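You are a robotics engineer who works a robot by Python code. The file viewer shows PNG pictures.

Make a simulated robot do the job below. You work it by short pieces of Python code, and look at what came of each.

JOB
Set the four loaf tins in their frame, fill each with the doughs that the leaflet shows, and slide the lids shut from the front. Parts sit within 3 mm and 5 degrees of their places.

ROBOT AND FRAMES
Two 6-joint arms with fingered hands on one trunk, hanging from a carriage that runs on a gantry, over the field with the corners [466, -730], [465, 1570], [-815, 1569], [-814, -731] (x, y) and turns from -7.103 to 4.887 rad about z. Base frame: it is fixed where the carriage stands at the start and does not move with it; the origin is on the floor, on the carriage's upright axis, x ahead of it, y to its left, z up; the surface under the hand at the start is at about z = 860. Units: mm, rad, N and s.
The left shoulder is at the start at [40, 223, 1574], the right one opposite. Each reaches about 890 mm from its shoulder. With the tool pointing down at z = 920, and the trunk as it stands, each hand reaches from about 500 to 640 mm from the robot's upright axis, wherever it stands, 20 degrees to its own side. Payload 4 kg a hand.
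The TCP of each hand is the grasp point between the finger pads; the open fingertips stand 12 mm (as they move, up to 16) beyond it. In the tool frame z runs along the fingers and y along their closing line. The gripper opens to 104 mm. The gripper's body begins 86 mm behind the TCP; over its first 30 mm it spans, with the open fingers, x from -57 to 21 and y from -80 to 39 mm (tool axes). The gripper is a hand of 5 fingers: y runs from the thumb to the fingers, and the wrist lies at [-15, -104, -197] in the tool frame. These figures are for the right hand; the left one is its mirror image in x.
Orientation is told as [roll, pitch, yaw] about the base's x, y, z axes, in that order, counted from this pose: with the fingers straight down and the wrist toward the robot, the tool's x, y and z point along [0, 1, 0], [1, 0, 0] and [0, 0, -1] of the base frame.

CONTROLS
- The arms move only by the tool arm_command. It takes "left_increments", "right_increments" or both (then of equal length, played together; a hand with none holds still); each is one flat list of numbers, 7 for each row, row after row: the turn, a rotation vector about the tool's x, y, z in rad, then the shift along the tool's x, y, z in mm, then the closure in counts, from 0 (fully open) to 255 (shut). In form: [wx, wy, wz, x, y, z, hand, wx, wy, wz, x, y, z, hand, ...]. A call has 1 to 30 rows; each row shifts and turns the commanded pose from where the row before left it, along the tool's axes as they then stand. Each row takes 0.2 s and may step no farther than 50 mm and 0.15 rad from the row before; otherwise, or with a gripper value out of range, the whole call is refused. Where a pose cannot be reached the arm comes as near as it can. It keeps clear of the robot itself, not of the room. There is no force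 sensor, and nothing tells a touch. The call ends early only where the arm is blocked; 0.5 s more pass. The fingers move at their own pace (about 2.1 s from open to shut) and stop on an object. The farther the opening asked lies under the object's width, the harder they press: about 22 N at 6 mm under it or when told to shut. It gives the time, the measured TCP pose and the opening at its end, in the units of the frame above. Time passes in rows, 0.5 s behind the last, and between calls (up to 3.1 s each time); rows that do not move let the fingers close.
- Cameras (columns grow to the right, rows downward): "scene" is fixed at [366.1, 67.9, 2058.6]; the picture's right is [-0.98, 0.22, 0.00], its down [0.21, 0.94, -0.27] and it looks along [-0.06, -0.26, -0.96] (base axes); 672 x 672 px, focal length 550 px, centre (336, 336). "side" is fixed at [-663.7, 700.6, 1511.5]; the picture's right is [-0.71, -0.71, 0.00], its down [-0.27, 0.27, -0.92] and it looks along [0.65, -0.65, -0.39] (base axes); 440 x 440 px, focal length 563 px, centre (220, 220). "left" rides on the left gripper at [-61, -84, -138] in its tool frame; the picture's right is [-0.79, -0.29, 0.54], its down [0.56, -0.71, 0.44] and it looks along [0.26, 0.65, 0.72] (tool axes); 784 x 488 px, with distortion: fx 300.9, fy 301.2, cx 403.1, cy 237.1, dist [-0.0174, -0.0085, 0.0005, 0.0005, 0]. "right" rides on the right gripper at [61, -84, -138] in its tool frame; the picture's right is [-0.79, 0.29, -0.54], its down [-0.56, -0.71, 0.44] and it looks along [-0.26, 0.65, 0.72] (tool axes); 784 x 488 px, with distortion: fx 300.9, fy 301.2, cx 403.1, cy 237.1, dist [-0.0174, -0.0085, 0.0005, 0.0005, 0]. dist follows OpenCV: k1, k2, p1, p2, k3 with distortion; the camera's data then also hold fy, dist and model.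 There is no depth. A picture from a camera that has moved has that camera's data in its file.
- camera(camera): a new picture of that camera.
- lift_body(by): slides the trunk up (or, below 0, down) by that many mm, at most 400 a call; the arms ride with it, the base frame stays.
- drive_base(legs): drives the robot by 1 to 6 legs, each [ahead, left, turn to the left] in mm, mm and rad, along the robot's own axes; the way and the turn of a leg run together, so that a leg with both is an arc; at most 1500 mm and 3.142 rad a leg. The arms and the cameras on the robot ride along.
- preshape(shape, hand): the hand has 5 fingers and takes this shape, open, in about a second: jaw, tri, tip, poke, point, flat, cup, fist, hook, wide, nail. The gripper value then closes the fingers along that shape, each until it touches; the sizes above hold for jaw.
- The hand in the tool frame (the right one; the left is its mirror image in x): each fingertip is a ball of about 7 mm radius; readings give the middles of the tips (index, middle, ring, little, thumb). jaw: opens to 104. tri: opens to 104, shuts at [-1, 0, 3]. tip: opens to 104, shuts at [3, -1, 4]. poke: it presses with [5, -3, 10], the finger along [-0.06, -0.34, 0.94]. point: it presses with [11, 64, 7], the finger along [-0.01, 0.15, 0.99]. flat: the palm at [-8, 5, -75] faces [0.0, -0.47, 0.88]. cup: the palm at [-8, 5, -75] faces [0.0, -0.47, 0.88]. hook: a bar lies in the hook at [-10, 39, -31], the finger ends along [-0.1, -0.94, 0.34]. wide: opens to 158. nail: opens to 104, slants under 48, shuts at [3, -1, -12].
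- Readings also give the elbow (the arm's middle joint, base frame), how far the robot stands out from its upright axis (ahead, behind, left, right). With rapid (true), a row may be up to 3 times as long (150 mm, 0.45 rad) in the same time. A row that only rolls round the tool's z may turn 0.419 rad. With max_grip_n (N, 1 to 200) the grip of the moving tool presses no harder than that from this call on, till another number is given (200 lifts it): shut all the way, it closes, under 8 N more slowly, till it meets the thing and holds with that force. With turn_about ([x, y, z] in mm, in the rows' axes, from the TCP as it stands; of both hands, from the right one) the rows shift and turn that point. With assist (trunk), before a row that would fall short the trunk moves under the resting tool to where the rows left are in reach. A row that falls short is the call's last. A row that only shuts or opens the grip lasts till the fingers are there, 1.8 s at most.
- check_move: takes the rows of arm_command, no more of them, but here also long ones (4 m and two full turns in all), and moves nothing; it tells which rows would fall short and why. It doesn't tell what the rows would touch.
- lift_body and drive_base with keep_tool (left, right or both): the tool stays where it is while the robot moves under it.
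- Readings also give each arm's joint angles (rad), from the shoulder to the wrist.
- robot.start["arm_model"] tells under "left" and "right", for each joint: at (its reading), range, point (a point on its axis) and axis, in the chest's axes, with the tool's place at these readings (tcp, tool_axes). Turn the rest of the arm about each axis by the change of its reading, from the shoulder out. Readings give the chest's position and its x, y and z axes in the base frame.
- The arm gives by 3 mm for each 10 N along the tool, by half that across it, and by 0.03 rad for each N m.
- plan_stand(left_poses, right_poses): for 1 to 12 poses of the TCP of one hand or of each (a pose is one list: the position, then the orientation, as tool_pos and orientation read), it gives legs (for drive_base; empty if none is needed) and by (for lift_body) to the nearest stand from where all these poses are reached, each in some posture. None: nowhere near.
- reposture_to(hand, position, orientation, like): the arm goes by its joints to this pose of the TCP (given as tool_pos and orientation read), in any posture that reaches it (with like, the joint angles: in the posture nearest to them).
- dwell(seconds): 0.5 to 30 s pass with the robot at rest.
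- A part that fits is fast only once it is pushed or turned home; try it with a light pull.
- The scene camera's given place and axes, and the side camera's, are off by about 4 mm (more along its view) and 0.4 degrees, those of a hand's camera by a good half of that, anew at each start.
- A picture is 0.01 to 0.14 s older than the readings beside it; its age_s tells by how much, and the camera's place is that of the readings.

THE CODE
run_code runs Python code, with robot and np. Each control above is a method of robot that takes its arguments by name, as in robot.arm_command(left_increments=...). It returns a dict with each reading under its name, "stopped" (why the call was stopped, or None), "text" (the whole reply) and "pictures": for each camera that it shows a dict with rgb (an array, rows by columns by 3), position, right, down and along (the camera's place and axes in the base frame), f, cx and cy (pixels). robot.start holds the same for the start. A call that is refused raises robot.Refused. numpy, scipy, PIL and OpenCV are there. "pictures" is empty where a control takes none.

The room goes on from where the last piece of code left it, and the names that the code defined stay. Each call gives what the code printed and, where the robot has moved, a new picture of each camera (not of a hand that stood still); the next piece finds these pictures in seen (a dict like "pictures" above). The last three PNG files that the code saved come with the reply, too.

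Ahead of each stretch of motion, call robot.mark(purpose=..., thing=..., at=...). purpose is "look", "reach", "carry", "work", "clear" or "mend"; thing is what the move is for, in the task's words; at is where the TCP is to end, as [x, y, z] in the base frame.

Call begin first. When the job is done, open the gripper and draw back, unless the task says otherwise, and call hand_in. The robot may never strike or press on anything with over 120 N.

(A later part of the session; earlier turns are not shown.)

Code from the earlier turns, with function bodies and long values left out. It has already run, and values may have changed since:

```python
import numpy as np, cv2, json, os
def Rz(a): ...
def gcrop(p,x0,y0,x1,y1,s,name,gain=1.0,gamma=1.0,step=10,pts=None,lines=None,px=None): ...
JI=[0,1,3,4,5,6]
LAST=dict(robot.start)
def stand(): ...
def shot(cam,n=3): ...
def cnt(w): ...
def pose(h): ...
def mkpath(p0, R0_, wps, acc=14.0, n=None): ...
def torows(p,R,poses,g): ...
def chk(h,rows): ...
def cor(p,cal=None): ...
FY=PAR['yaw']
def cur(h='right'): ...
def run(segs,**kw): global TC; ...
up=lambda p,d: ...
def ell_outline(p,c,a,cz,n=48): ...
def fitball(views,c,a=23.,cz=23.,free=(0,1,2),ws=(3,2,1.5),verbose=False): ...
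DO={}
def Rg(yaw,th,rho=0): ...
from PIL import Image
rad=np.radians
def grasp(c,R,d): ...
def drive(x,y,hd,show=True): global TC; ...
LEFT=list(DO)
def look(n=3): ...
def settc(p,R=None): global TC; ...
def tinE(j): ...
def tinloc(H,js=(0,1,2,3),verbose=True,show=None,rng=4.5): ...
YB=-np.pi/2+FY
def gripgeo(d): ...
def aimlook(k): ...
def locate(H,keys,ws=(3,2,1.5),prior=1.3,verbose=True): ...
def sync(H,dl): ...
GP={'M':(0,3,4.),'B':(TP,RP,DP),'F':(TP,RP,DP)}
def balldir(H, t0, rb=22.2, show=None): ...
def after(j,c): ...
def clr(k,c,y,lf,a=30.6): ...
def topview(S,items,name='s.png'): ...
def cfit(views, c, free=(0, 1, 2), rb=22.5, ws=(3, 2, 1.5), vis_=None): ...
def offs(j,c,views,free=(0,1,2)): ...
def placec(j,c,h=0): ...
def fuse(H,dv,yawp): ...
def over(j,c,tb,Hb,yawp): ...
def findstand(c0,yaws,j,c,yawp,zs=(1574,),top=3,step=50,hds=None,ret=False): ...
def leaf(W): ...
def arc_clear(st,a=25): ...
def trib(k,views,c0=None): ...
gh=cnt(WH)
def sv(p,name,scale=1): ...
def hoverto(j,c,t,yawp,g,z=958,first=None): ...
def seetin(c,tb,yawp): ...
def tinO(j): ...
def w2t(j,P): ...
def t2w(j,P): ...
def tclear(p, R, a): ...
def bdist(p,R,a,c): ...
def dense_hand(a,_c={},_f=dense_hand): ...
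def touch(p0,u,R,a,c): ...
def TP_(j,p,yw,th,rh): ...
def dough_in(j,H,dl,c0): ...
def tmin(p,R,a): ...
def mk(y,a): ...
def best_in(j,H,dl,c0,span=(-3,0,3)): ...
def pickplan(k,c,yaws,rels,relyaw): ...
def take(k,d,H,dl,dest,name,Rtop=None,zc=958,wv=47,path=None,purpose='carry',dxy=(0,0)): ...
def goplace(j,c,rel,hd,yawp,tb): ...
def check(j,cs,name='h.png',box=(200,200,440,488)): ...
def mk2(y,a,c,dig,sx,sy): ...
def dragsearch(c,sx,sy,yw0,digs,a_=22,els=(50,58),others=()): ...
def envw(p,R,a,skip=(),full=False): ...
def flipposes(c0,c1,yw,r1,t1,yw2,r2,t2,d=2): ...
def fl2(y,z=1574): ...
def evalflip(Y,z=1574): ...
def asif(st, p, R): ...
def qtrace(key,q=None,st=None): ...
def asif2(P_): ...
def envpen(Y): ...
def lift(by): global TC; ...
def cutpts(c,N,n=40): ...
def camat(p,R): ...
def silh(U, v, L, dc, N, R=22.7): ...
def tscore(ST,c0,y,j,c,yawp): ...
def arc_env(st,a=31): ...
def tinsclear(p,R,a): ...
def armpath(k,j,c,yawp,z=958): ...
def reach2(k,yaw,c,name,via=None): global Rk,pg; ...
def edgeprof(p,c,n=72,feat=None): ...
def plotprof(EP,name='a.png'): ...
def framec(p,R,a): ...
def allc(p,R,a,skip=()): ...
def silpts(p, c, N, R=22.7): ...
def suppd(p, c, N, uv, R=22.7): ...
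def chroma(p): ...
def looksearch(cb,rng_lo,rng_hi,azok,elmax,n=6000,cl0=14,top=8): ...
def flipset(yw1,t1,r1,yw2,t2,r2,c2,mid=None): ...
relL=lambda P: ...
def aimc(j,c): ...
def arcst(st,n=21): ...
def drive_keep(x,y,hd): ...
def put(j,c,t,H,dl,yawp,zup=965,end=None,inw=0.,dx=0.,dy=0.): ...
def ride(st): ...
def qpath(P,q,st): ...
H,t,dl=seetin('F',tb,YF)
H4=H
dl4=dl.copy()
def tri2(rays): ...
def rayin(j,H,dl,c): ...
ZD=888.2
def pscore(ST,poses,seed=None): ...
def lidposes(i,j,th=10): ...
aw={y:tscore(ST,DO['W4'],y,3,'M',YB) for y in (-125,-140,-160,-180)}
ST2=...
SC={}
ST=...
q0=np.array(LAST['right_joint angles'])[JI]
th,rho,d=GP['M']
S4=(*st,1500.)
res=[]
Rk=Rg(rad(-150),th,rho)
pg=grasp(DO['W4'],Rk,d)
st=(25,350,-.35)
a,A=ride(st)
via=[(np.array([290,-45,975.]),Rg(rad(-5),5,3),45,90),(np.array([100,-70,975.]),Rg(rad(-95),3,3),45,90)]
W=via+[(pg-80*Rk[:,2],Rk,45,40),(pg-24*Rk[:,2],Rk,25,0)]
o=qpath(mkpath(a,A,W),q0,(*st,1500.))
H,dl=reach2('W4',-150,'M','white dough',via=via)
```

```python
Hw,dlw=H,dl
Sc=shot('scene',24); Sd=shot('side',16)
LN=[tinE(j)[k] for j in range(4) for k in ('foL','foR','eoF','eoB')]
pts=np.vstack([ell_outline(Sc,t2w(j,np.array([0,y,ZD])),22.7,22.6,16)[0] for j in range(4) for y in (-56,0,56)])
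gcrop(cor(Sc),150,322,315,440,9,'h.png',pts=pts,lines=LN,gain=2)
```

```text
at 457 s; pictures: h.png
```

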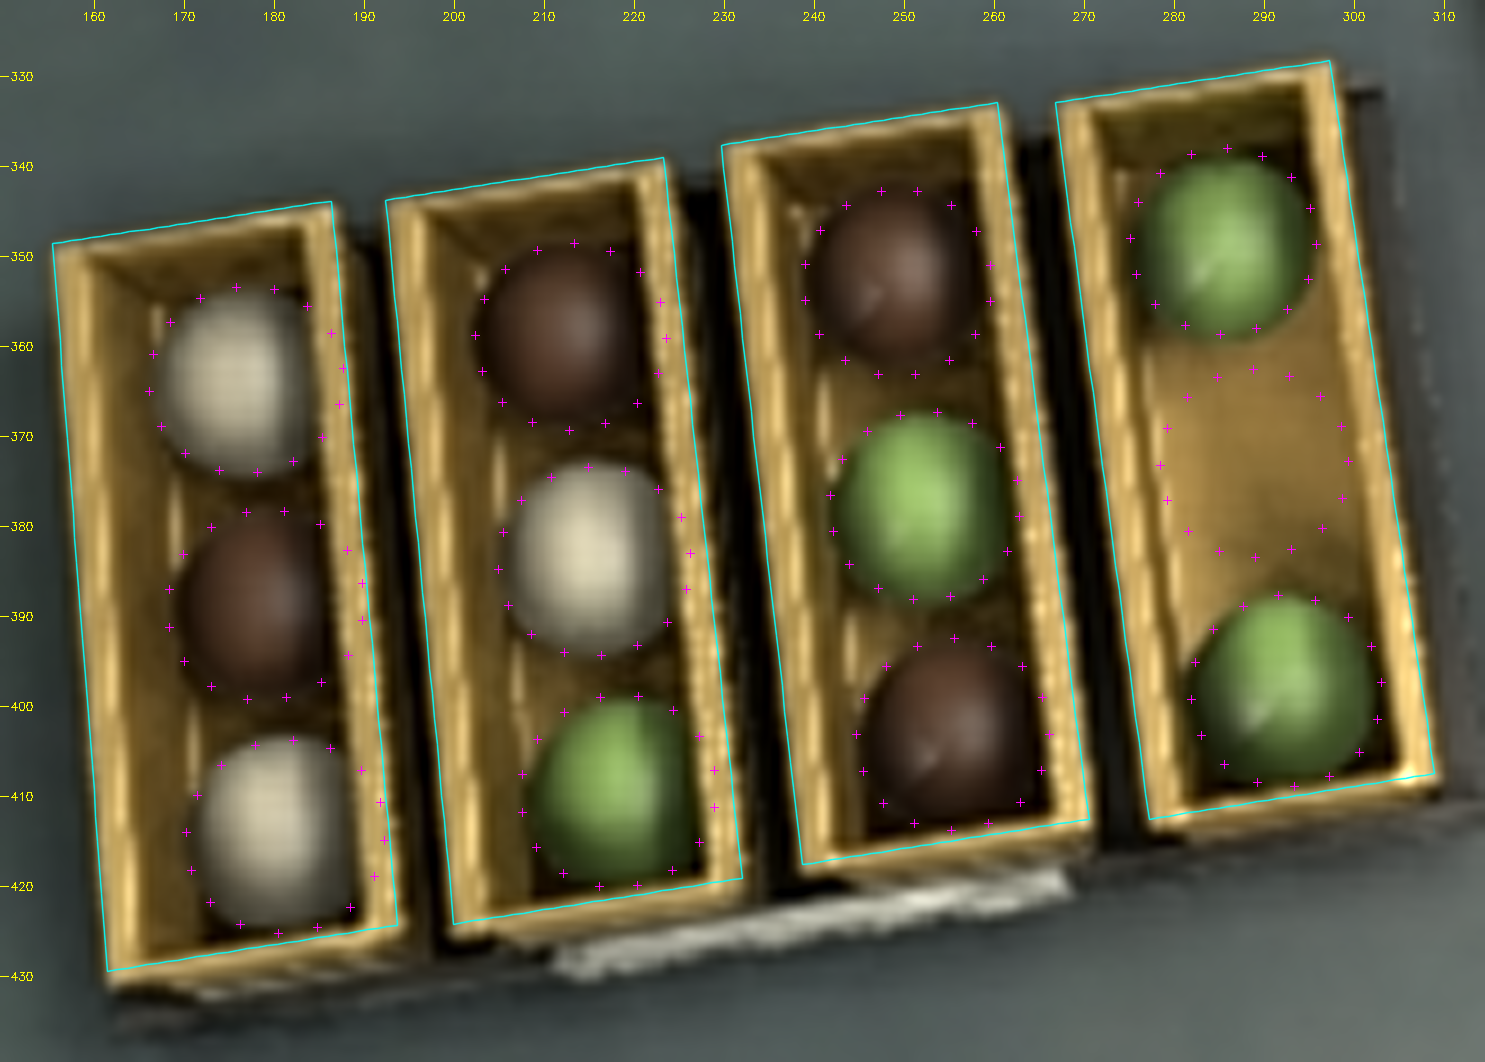

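```python
W,dest=armpath('W4',3,'M',YB); pg=grasp(DO['W4'],Rk,2)
P=mkpath(*cur(),[(pg,Rk,14,0)])+mkpath(pg,Rk,W+[(dest,W[-1][1],20,0)])
o=qpath(P,np.array(LAST['right_joint angles'])[JI],stand()); print(np.round(o[1:],2)); ck=chk('right',torows(*cur(),P,gh)[:30]); print(ck); assert ck.startswith('OK')
Hb,tb=take('W4',2,Hw,dlw,dest,'white dough',path=W)
H,t,dl=seetin('M',tb,YB); print(t,dl)
for js in ([3],[2],[1]):
    try: tinloc(H,js=js,rng=4.5)
    except Exception as e: print(e)
```

```text
path clear (22.9, 'tins', 'idx0.0')
[ 0.02  0.17 69.89  0.14 -0.01]
OK every row is in reach
rows 5 err 0.0 margin 0.30 smin 115 dq 0.04 [-0.82  0.24  1.85 -0.22 -1.53  2.45]
t 458.6 stop None | right [-107.8, -61.5, 888.5] [-0.056, 0.0, -2.614] w 39.1 | base [22.1, 352.3, -0.346]
  off target [ 0.64 -1.27  1.4 ] [3.15 1.83 3.99]
[[8.4, 25.7, 4.1], [-9.2, 26.3, 3.9], [-26.0, -7.2, -57.3], [-42.0, -8.5, -63.7], [0.1, -27.1, 4.0]] 39.1
ball in tool [-0.85 -0.51  6.2 ] r 22.26 n 47 med 0.38
   -> [-1.19 -0.05  6.98]
rows 17 err 0.0 margin 0.17 smin 85 dq 0.15 [ 0.43 -0.01  0.99 -0.66 -1.33  1.41]
t 462.5 stop None | right [416.3, -183.6, 964.1] [-0.059, -0.004, -1.642] w 31.4 | base [23.4, 348.2, -0.35]
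  off target [ 0.63 -1.91  0.65] [-3.52  6.91 -1.22]
[[8.7, 24.4, 4.1], [-9.8, 23.4, 3.9], [-25.5, -9.1, -54.3], [-42.9, -10.0, -62.0], [-1.1, -23.7, 2.9]] 31.4
ball in tool [ 0.24 -0.13  6.45] r 23.41 n 28 med 1.14
   -> [-0.21  0.49  7.52]
ball in tool [2.68 1.63 6.46] r 21.9 n 37 med 1.32
   -> [2.98 1.19 5.72]
tin delta [ 2.6 -1.7  0.8] n 272 score 0.79
reading-picture [ 1.28 -0.04  1.2 ] used [ 2.48 -1.71  1.11]
Traceback (most recent call last):
  File "code277", line 5, in <module>
    H,t,dl=seetin('M',tb,YB); print(t,dl)
           ~~~~~~^^^^^^^^^^^
  File "code147", line 9, in seetin
    assert np.linalg.norm(t-tb)<2.5 and abs(dv).max()<4.8
           ^^^^^^^^^^^^^^^^^^^^^^^^^^^^^^^^^^^^^^^^^^^^^^
AssertionError
at 463 s; pictures: scene, right, side, h.png, t.png
```

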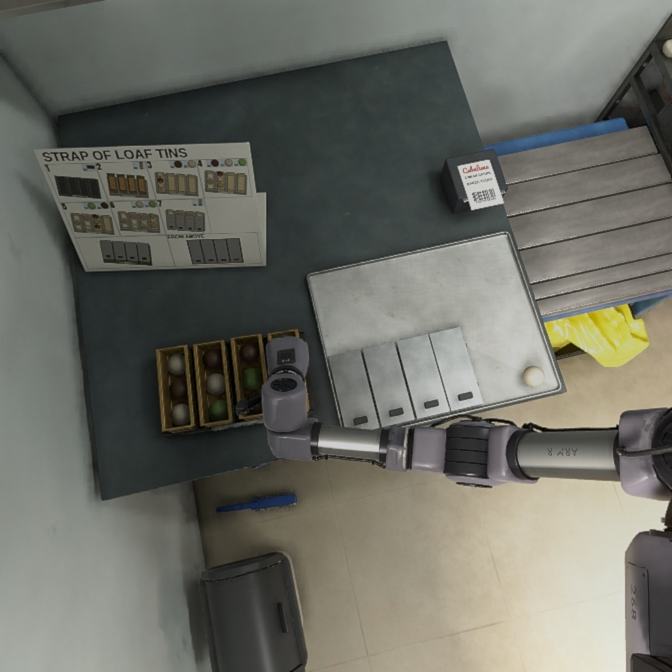

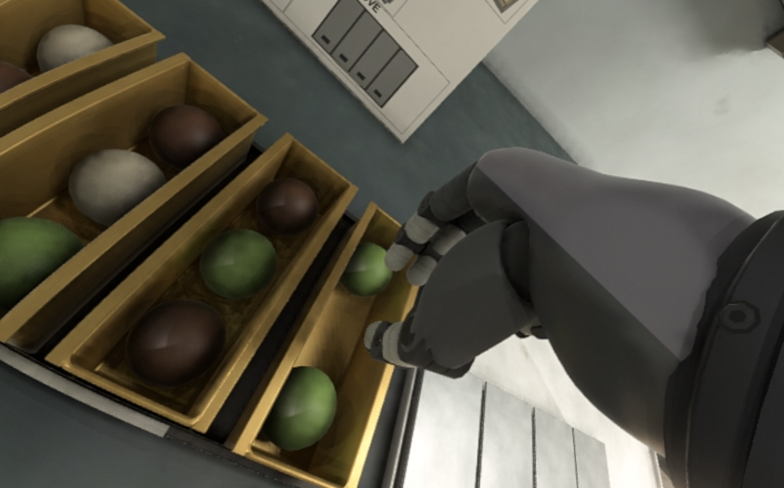

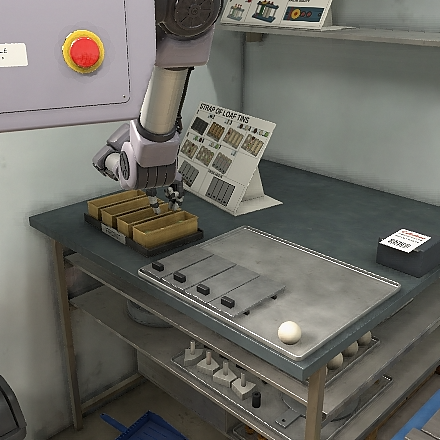

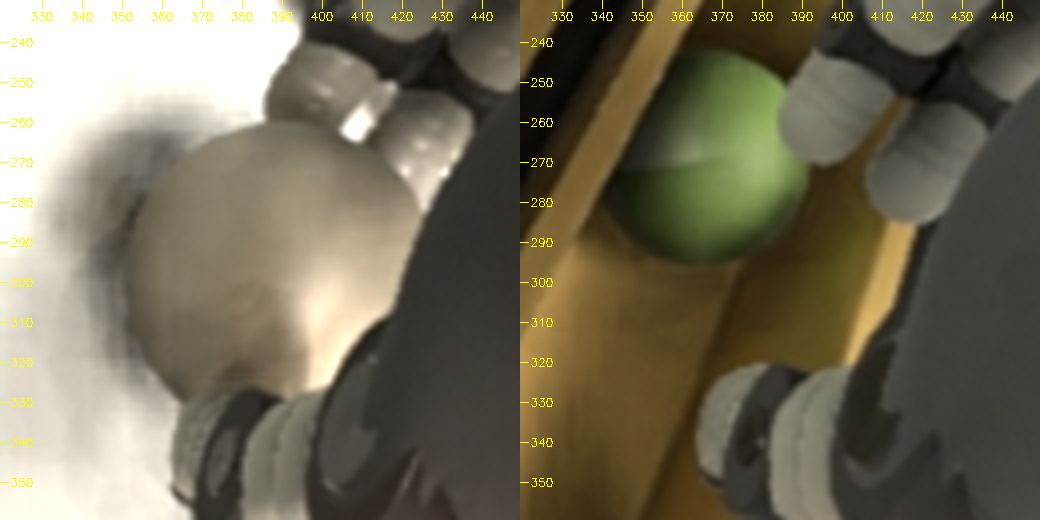

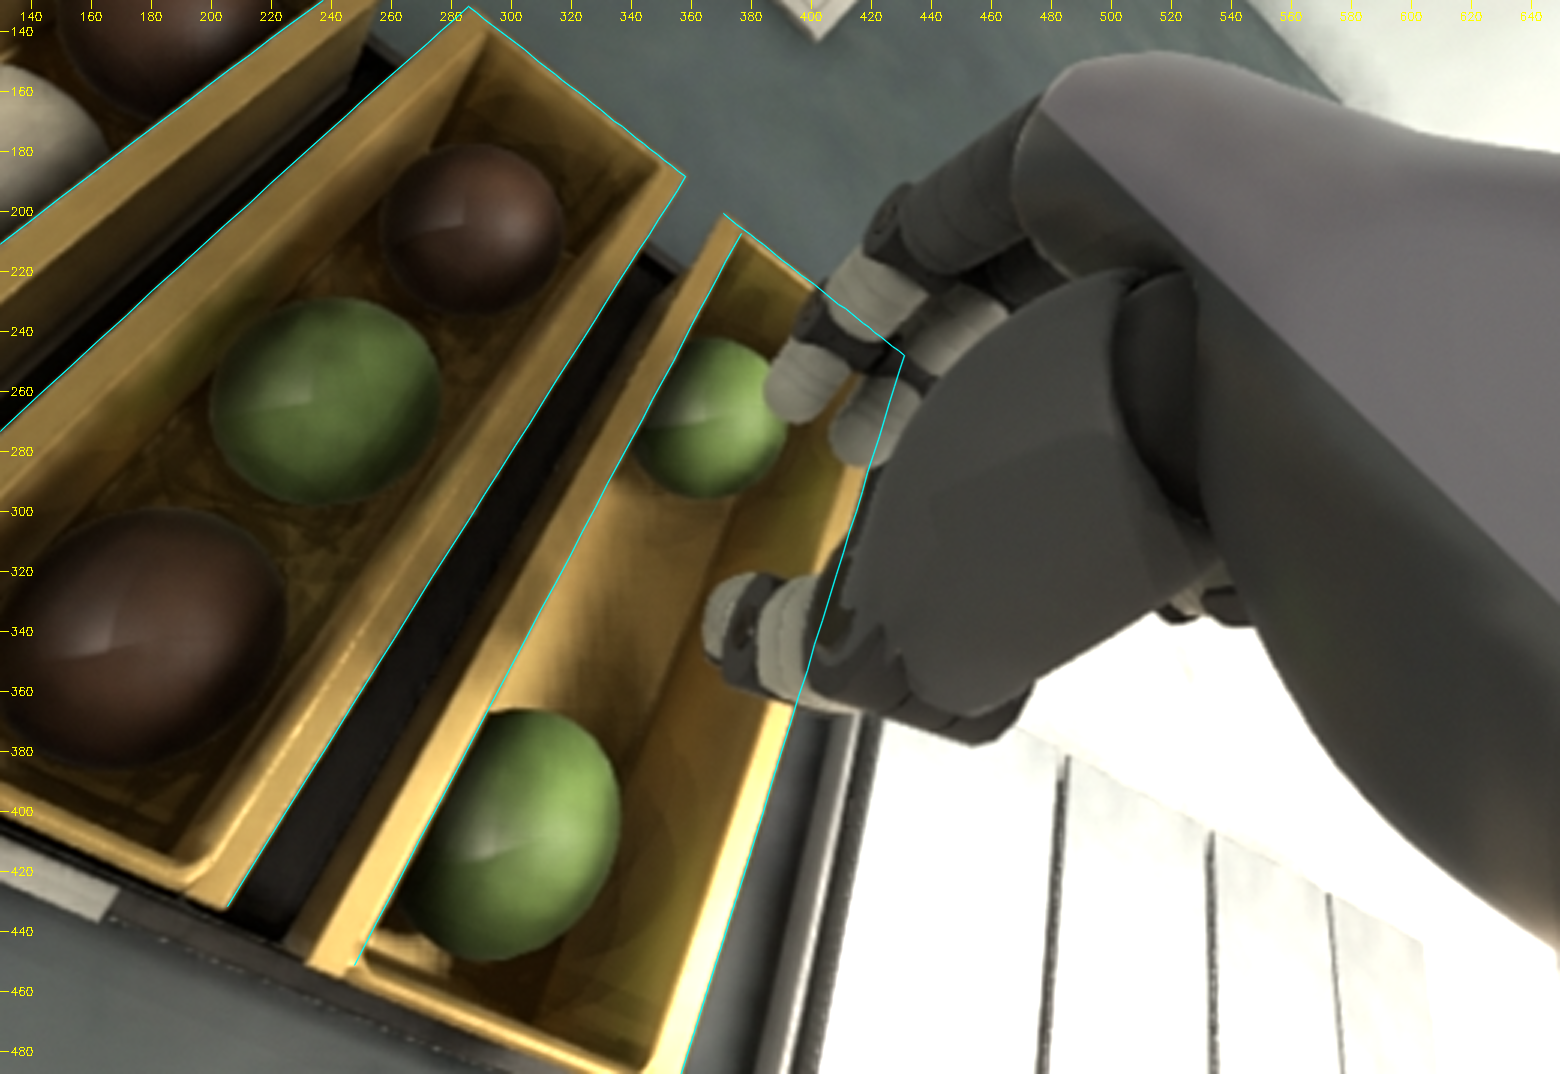

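```python
if 'W4' not in LEFT: LEFT.append('W4')
s=shot('scene',8); sd=shot('side',8); w4=trib('W4',[s,sd],np.array([-105,-57,882.])); print(w4)
H5=look(8)
def meas(H,j,cs,js=None):
    d_=tinloc(H,js=js or [j],rng=4); o=[]
    for c in cs:
        y={'B':-56,'M':0,'F':56}[c]; x,v=best_in(j,H,d_,np.array([0,y,ZD])); print(' ',j,c,(x-[0,y,ZD])[:2].round(1),v); o.append(ell_outline(H,t2w(j,x)-d_,22.7,22.6,24)[0])
    return o
pts=np.vstack(meas(H5,2,'BMF')+meas(H5,1,'BM')+meas(H5,3,'BF',[2,3]))
gcrop(cor(H5),60,90,410,460,4,'h.png',pts=pts,gain=2,step=20)
a=gcrop(cor(s),515,360,550,395,16,None,pts=ell_outline(s,w4[0],22.7,22.6,24)[0]); b=gcrop(cor(sd),272,315,307,350,16,None,pts=ell_outline(sd,w4[0],22.7,22.6,24)[0]); Image.fromarray(np.hstack([a,b])).save('a.png')
```

```text
(array([-103.69,  -57.85,  881.84]), [0.6, 0.6])
tin delta [ 2.7 -1.3  0.8] n 100 score 0.84
  2 B [ 1.  -3.4] 5
  2 M [1.6 0. ] 3
  2 F [ 1.1 -0.8] 4
tin delta [ 2.1 -0.9  1.7] n 84 score 0.88
  1 B [ 2.2 -3. ] 4
  1 M [ 0.9 -1.4] 3
tin delta [ 2.7 -1.3  0.9] n 160 score 0.8
  3 B [0.2 1.2] 4
  3 F [ 1.6 -0.5] 4
at 463 s; pictures: h.png, a.png
```

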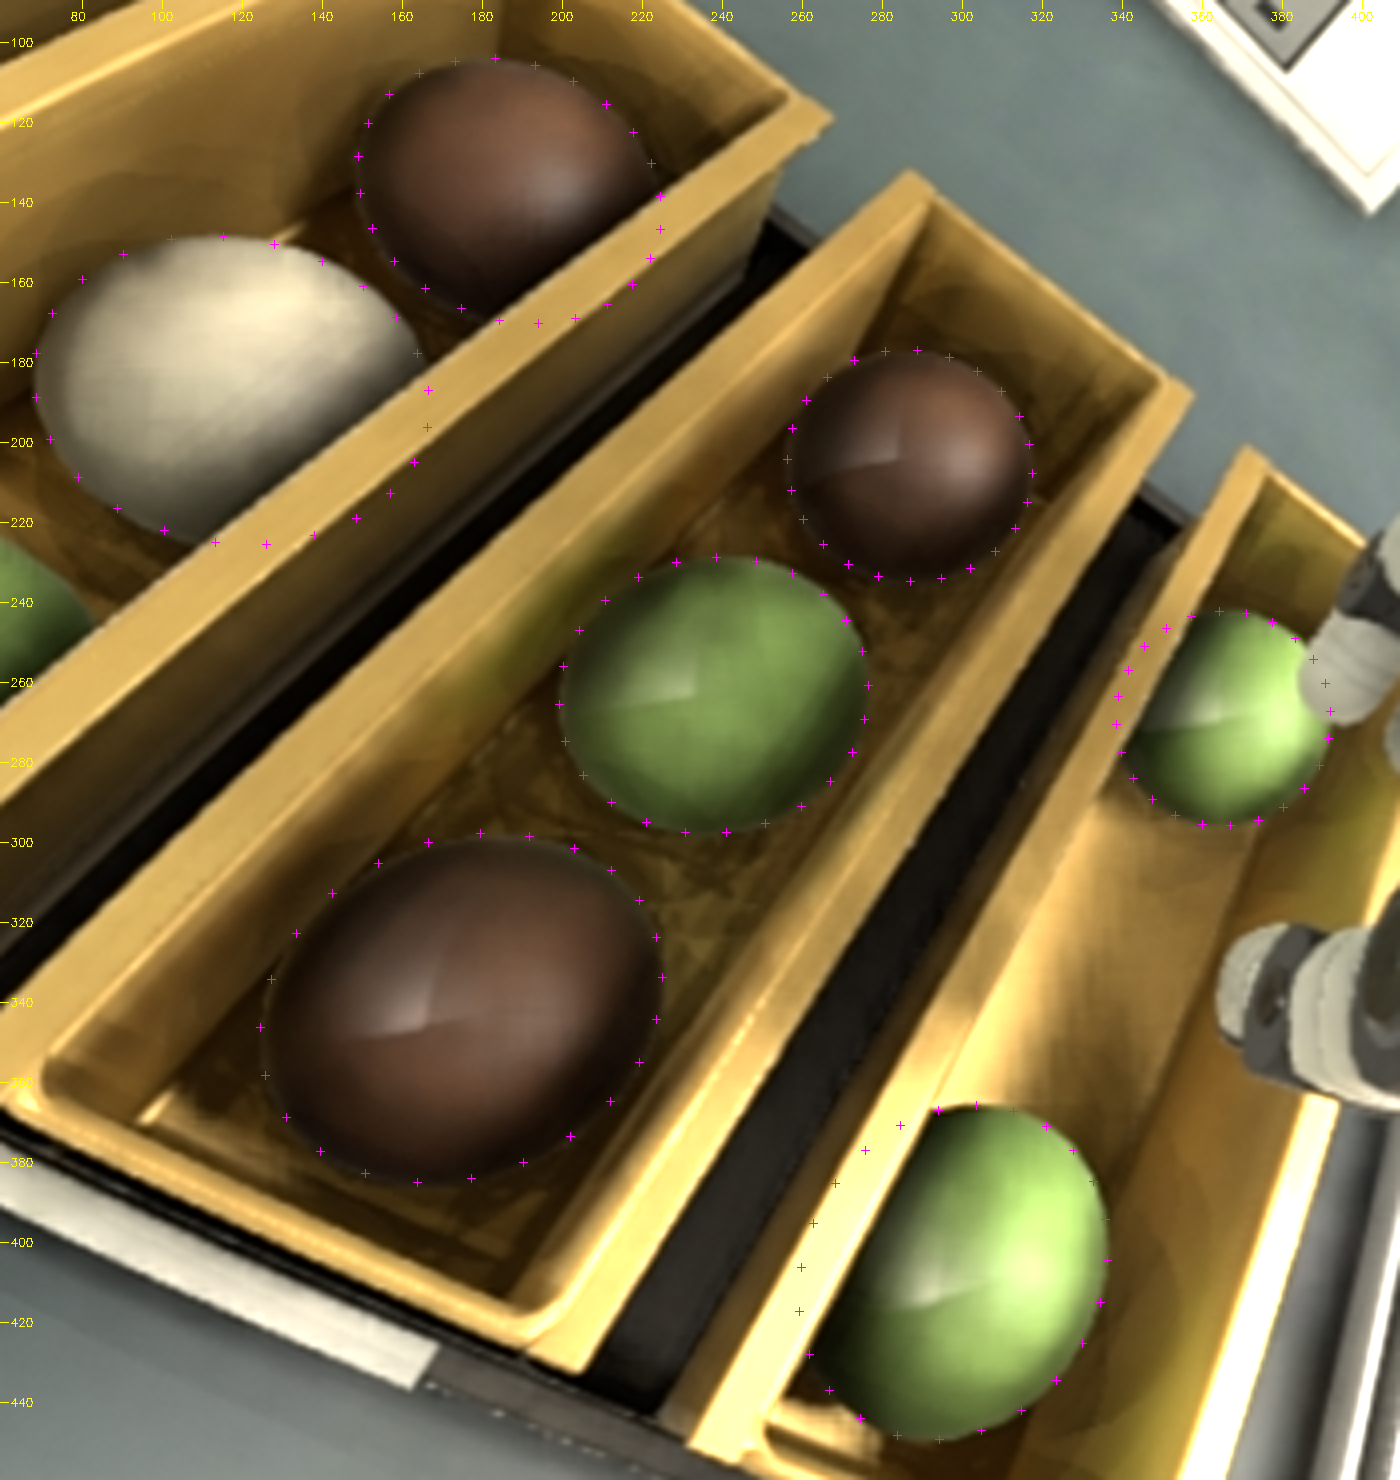

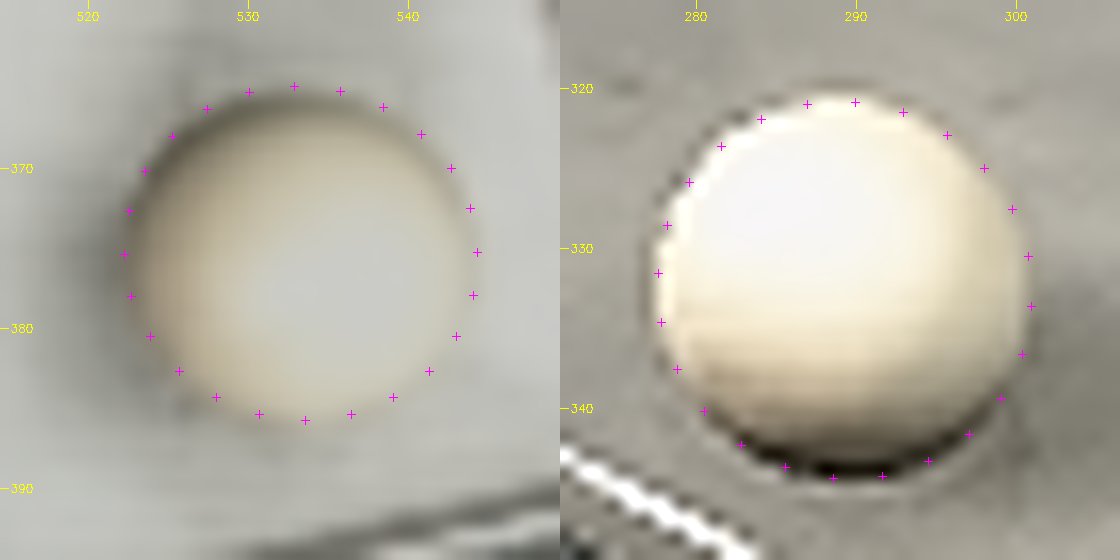

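```python
DO['W4']=np.array([-103.8,-57.6,881.65]); GP['M']=(0,5,.8); sync(H5,np.array([2.,-1.,.8]))
def aimc(j,c):
    return placec(j,c,7.3) if c=='M' else placec(j,c,7)+Rz(FY)@[0,3.8 if c=='B' else -3.8,0]
for z in (900,901,902):
    R=Rg(rad(-90),0,5); p=np.array([0,0,z-0.]); print(z,tclear(p,R,27.5),[bdist(p,R,27.5,np.array([0,s*56,ZD]))[:2] for s in (-1,1)])
th,rho,d=GP['M']; Rk=Rg(rad(-150),th,rho); pg=grasp(DO['W4'],Rk,d)
robot.mark(purpose='mend',thing='white dough',at=pg.tolist())
W=[(pg-80*Rk[:,2],Rk,45,40),(pg-24*Rk[:,2],Rk,25,0)]
print(min(min(envw(p,R,31,('W4',)),tinsclear(p,R,31)) for p,R in mkpath(*cur(),W)))
run([(W,cnt(47))]); H,dl=aimlook('W4')
x=fitball([H],DO['W4']-dl,22.7,22.6,free=(0,1,2),verbose=True); print(x[:3]+pose('right')[0]-H['tool'][0])
```

```text
900 {'side': (-1.1, 'ring2.0'), 'end': (30.8, 'mid2.0'), 'floor': (16.2, 'idx0.0')} [(0.24, 'mid0.6'), (-0.75, 'th0.3')]
901 {'side': (-0.1, 'ring2.0'), 'end': (30.9, 'mid2.0'), 'floor': (17.2, 'idx0.0')} [(0.79, 'mid0.6'), (-0.29, 'th0.2')]
902 {'side': (0.9, 'ring2.0'), 'end': (31.1, 'mid2.0'), 'floor': (18.2, 'idx0.0')} [(1.22, 'idx0.2'), (0.18, 'th0.2')]
(23.2, 'tins', 'idx0.0')
rows 16 err 0.0 margin 0.16 smin 83 dq 0.15 [-0.83  0.27  1.94 -0.17 -1.63  2.43]
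t 466.2 stop None | right [-103.0, -57.1, 909.5] [-0.087, 0.007, -2.62] w 45.9 | base [23.4, 348.1, -0.35]
  off target [-1.45  2.97 -0.27] [ 3.26 -6.2  -2.01]
delta [-0.67 -0.51  0.33] r [22.72] reading-picture [-0.45  0.12  2.45]
[-102.77  -57.05  881.78   22.7    22.6 ] n 44 med 0.36
[-103.22  -56.93  884.23]
at 466 s; pictures: scene, right, side, h.png
```

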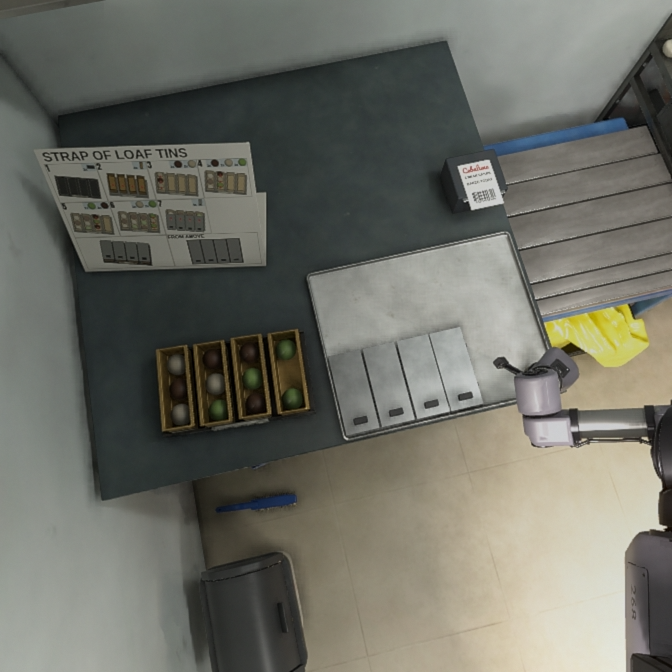

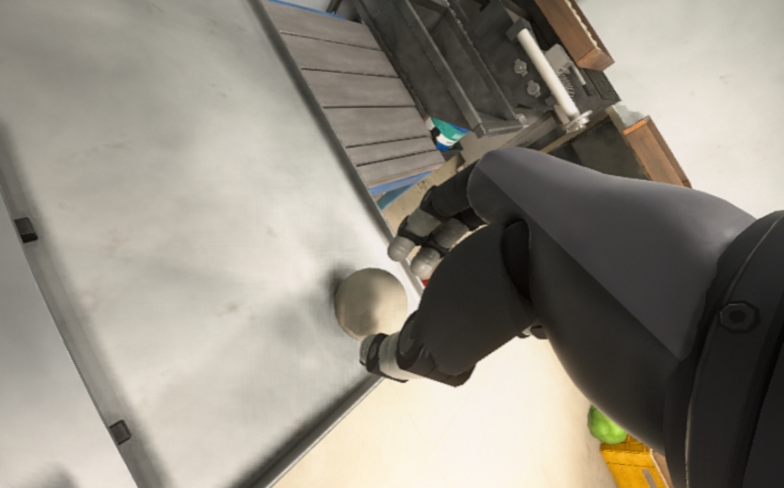

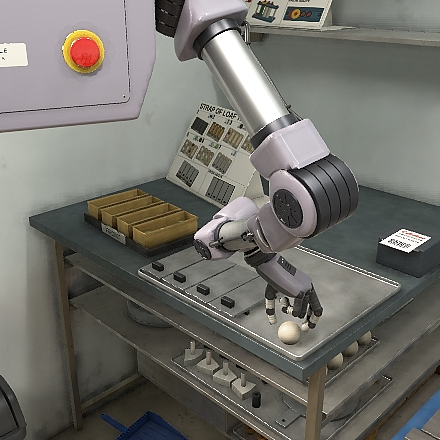

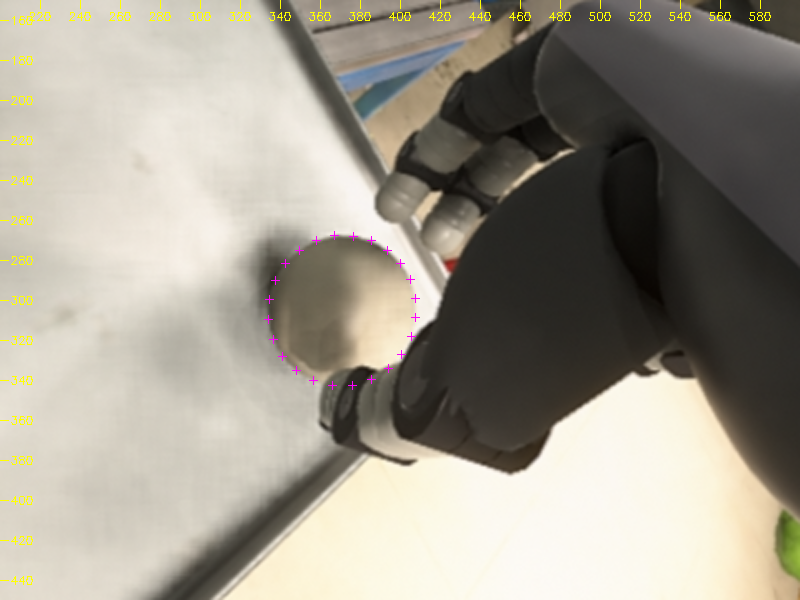

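```python
s=shot('scene',6); sd=shot('side',8); H=look(6)
print(trib('W4',[H,sd]), trib('W4',[H5 and H,Sd if False else sd]))
Hr=dict(H); 
print('before the slip',trib('W4',[Hw,Sd],np.array([-109.6,-59.6,881.6])))
for v,c0 in ((sd,DO['W4']),(Sd,np.array([-109.6,-59.6,881.65]))):
    x=fitball([v],c0,22.6,22.6,free=(0,1),verbose=True)
a=gcrop(cor(sd),272,315,307,350,16,None,gain=.9); b=gcrop(cor(Sd),275,316,310,351,16,None,gain=.9); Image.fromarray(np.hstack([a,b])).save('a.png')
```

```text
(array([-103.26,  -57.4 ,  881.52]), [0.4, 0.4]) (array([-103.26,  -57.4 ,  881.52]), [0.4, 0.4])
before the slip (array([-109.76,  -59.11,  881.99]), [0.0, 0.0])
[-103.5   -57.72  881.65   22.6    22.6 ] n 44 med 0.84
[-109.44  -59.48  881.65   22.6    22.6 ] n 45 med 0.69
at 466 s; pictures: a.png
```

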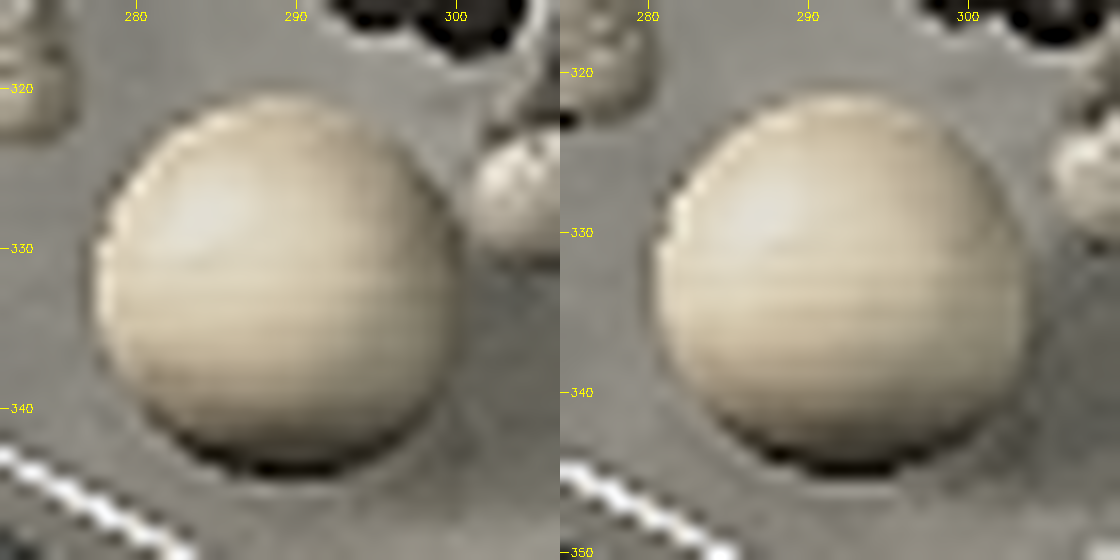

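```python
H,dl=aimlook('W4'); pg=grasp(DO['W4'],Rk,.8); sync(H,dl+[0,0,.4])
run([([(pg,Rk,14,0)],cnt(47)),(1,cnt(47)),(1,gh)],max_grip_n=6); print(LAST['right_fingertips'],LAST['right_gripper_width'])
Ha=look(3); ta=balldir(Ha,gripgeo(.8)[1]); print(gripgeo(.8)[1])
gcrop(cor(Ha),320,230,450,360,6,'h.png',gain=1.1)
```

```text
delta [-0.71 -0.56  0.29] r [22.73] reading-picture [-0.45  0.12  2.45]
rows 5 err 0.0 margin 0.33 smin 115 dq 0.04 [-0.79  0.24  1.84 -0.2  -1.57  2.42]
t 468.2 stop None | right [-101.1, -58.3, 888.6] [-0.087, 0.007, -2.618] w 38.3 | base [23.4, 348.1, -0.35]
  off target [ 1.49 -0.04  2.74] [ 3.27 -6.2  -0.01]
[[8.7, 27.0, 4.1], [-10.7, 26.3, 3.9], [-26.0, -7.0, -58.3], [-42.0, -10.6, -65.1], [0.7, -27.0, 2.4]] 38.3
ball in tool [-0.5  -0.16  4.95] r 21.72 n 48 med 0.6
   -> [-0.85  0.31  5.75]
[-0.8   0.72  4.3 ]
at 468 s; pictures: scene, right, side, h.png
```

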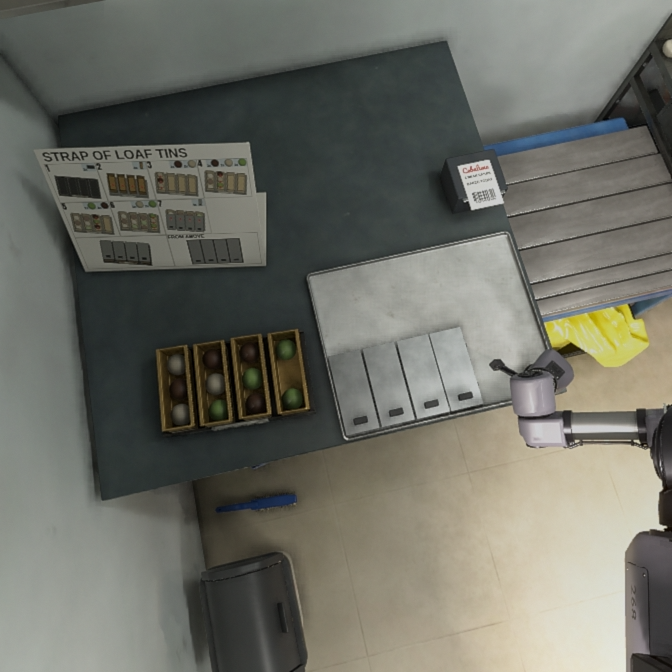

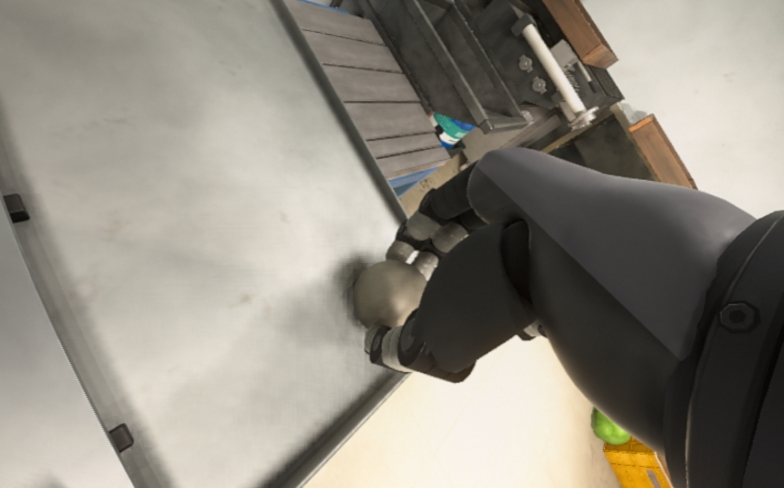

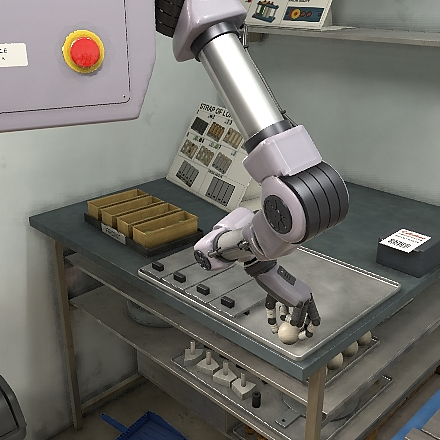

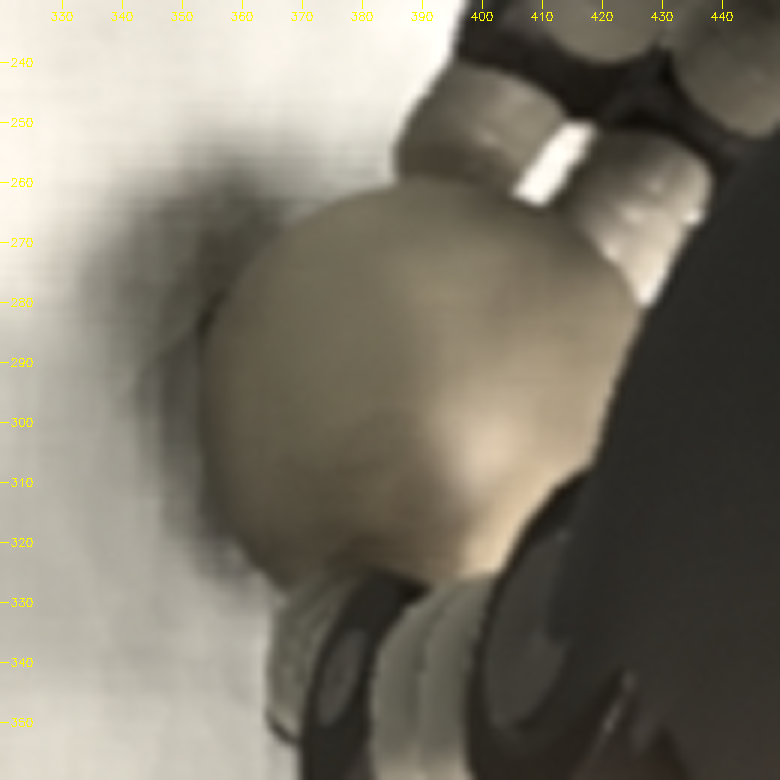

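```python
W,dest=armpath('W4',3,'M',YB); take.ta=ta
robot.mark(purpose='carry',thing='white dough',at=dest.tolist())
run([([(up(pg,7),Rk,5,0)],gh)]); print(LAST['right_fingertips'],LAST['right_gripper_width'])
Hb=look(3); tb=balldir(Hb,gripgeo(.8)[1])
Image.fromarray(np.hstack([gcrop(cor(h_),320,230,450,360,5,None,gain=1.1) for h_ in (Ha,Hb)])).save('h.png')
```

```text
path clear (21.4, 'tins', 'idx0.0')
rows 2 err 0.0 margin 0.34 smin 119 dq 0.01 [-0.81  0.25  1.87 -0.19 -1.59  2.42]
t 469.1 stop None | right [-100.9, -58.6, 895.7] [-0.09, 0.001, -2.617] w 34.6 | base [23.4, 348.1, -0.35]
  off target [ 1.69 -0.34  2.84] [2.87 0.5  1.  ]
[[7.9, 24.3, 4.5], [-10.1, 25.7, 4.4], [-27.0, -5.0, -65.2], [-42.4, -7.6, -69.7], [-0.5, -24.9, 2.9]] 34.6
ball in tool [-0.15 -0.42  5.26] r 21.07 n 50 med 0.83
   -> [-0.71  0.34  6.57]
at 469 s; pictures: scene, right, side, h.png
```

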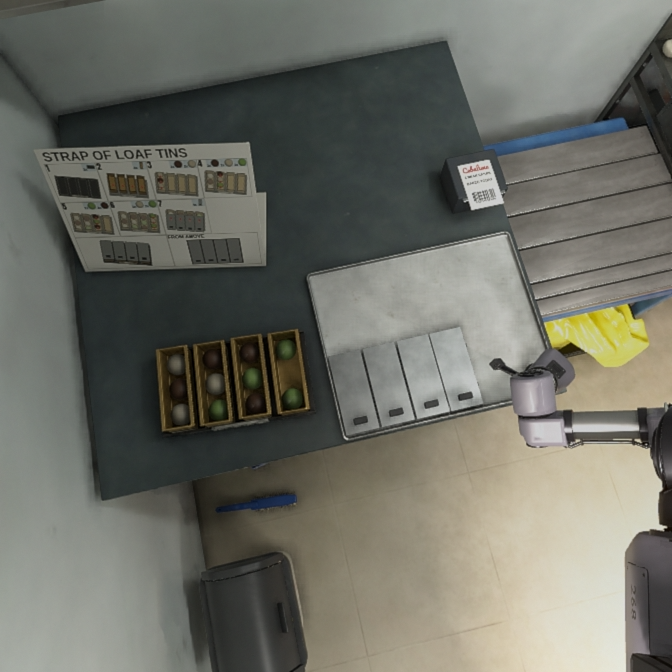

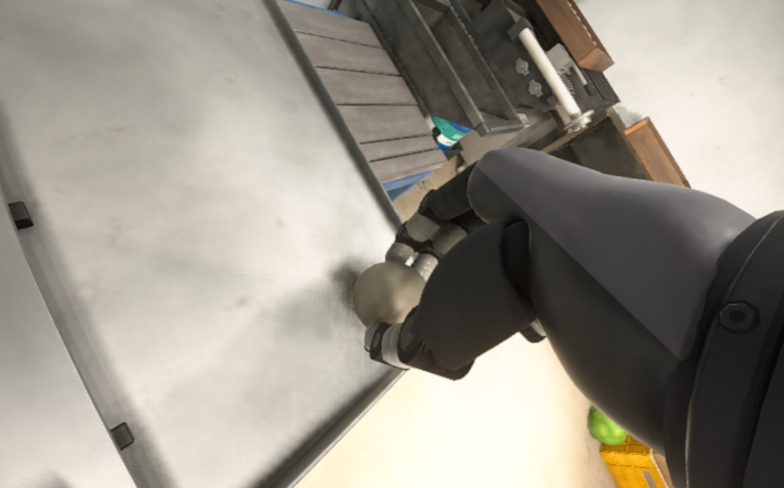

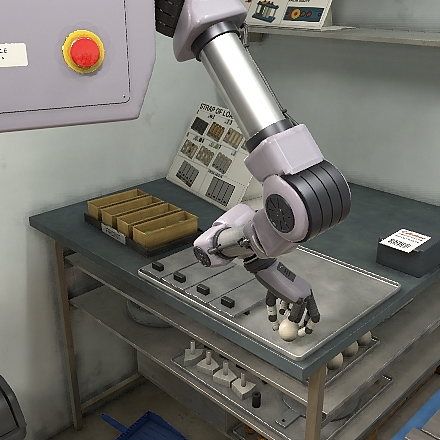

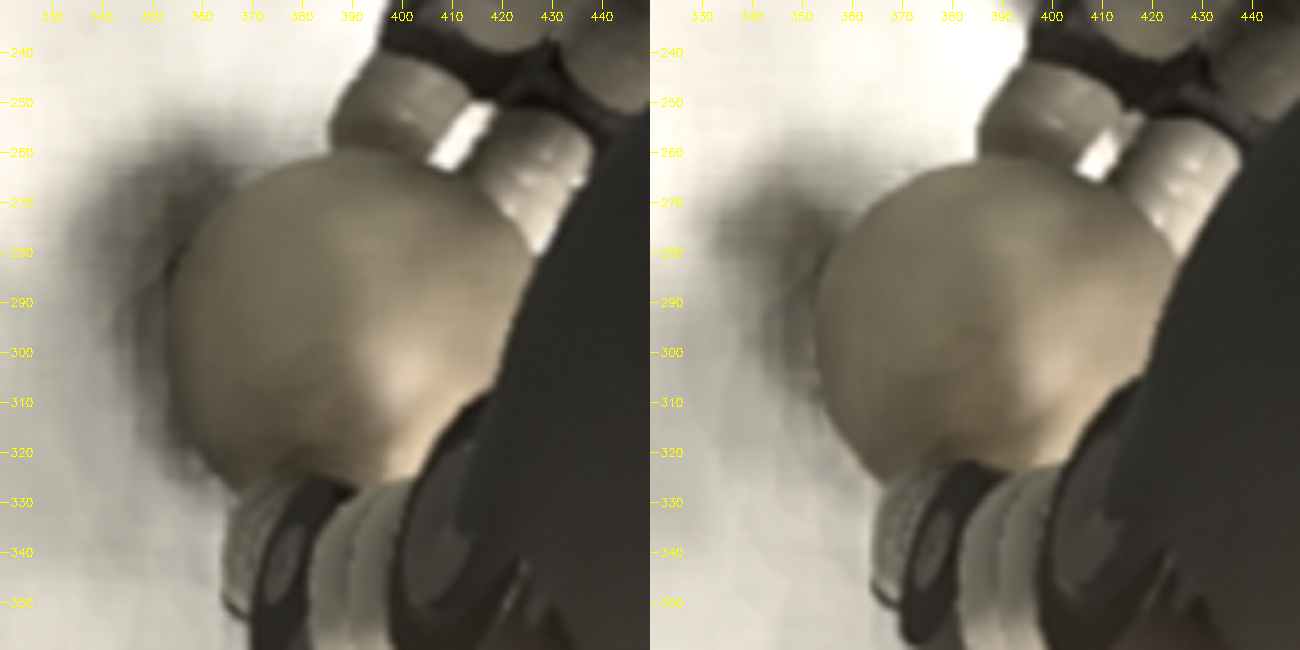

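```python
pe,Rh=W[-1][:2]
W2=[(np.array([-75,-70,932.]),Rg(rad(-146),0,5),25,25),(np.array([230,-140,942.]),Rg(rad(-112),0,5),45,60),(np.array([350,-168,pe[2]+1]),Rg(rad(-99),0,5),45,30),(pe,Rh,45,0)]
PP=mkpath(*cur(),W2); print(min(min(envw(p,R,24,('W4',)),tinsclear(p,R,24)) for p,R in PP[2:]),[np.round(p+R@tb) for p,R in PP[-7:]])
run([(W2,gh)]); print(LAST['right_fingertips'],LAST['right_gripper_width']); LEFT.remove('W4')
H,t,dl=seetin('M',tb,YB); print(t,dl)
for js in ([3],[2],[2,3]):
    try: tinloc(H,js=js,rng=4.5)
    except Exception as e: print(e)
```

```text
(21.4, 'tins', 'idx0.0') [array([ 214., -136.,  936.]), array([ 257., -147.,  941.]), array([ 301., -157.,  948.]), array([ 344., -167.,  955.]), array([ 381., -175.,  956.]), array([ 405., -180.,  956.]), array([ 414., -182.,  956.])]
rows 15 err 0.0 margin 0.26 smin 99 dq 0.14 [ 0.45 -0.01  0.95 -0.67 -1.34  1.41]
t 472.6 stop None | right [416.2, -181.7, 962.9] [-0.088, 0.0, -1.645] w 33.6 | base [23.4, 348.1, -0.35]
  off target [ 0.44 -0.    0.69] [ 0.05  0.73 -4.2 ]
[[6.9, 24.7, 3.7], [-10.6, 23.6, 4.7], [-26.6, -6.6, -62.4], [-42.4, -9.3, -66.7], [-1.0, -24.1, 2.8]] 33.6
ball in tool [-0.28 -1.25  5.7 ] r 21.37 n 49 med 0.64
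   -> [-1.2  -0.01  7.86]
tin delta [ 1.3 -1.6 -0.3] n 270 score 0.81
reading-picture [-1.4   0.71 -0.61] used [ 1.17 -1.49  0.1 ]
[-0.95  0.22  6.38] [ 1.17 -1.49  0.1 ]
tin delta [ 1.7 -0.5  0.4] n 60 score 0.8
tin delta [ 1.4 -1.3 -0.2] n 100 score 0.86
tin delta [ 1.5 -1.1 -0.1] n 160 score 0.83
at 473 s; pictures: scene, right, side, t.png
```

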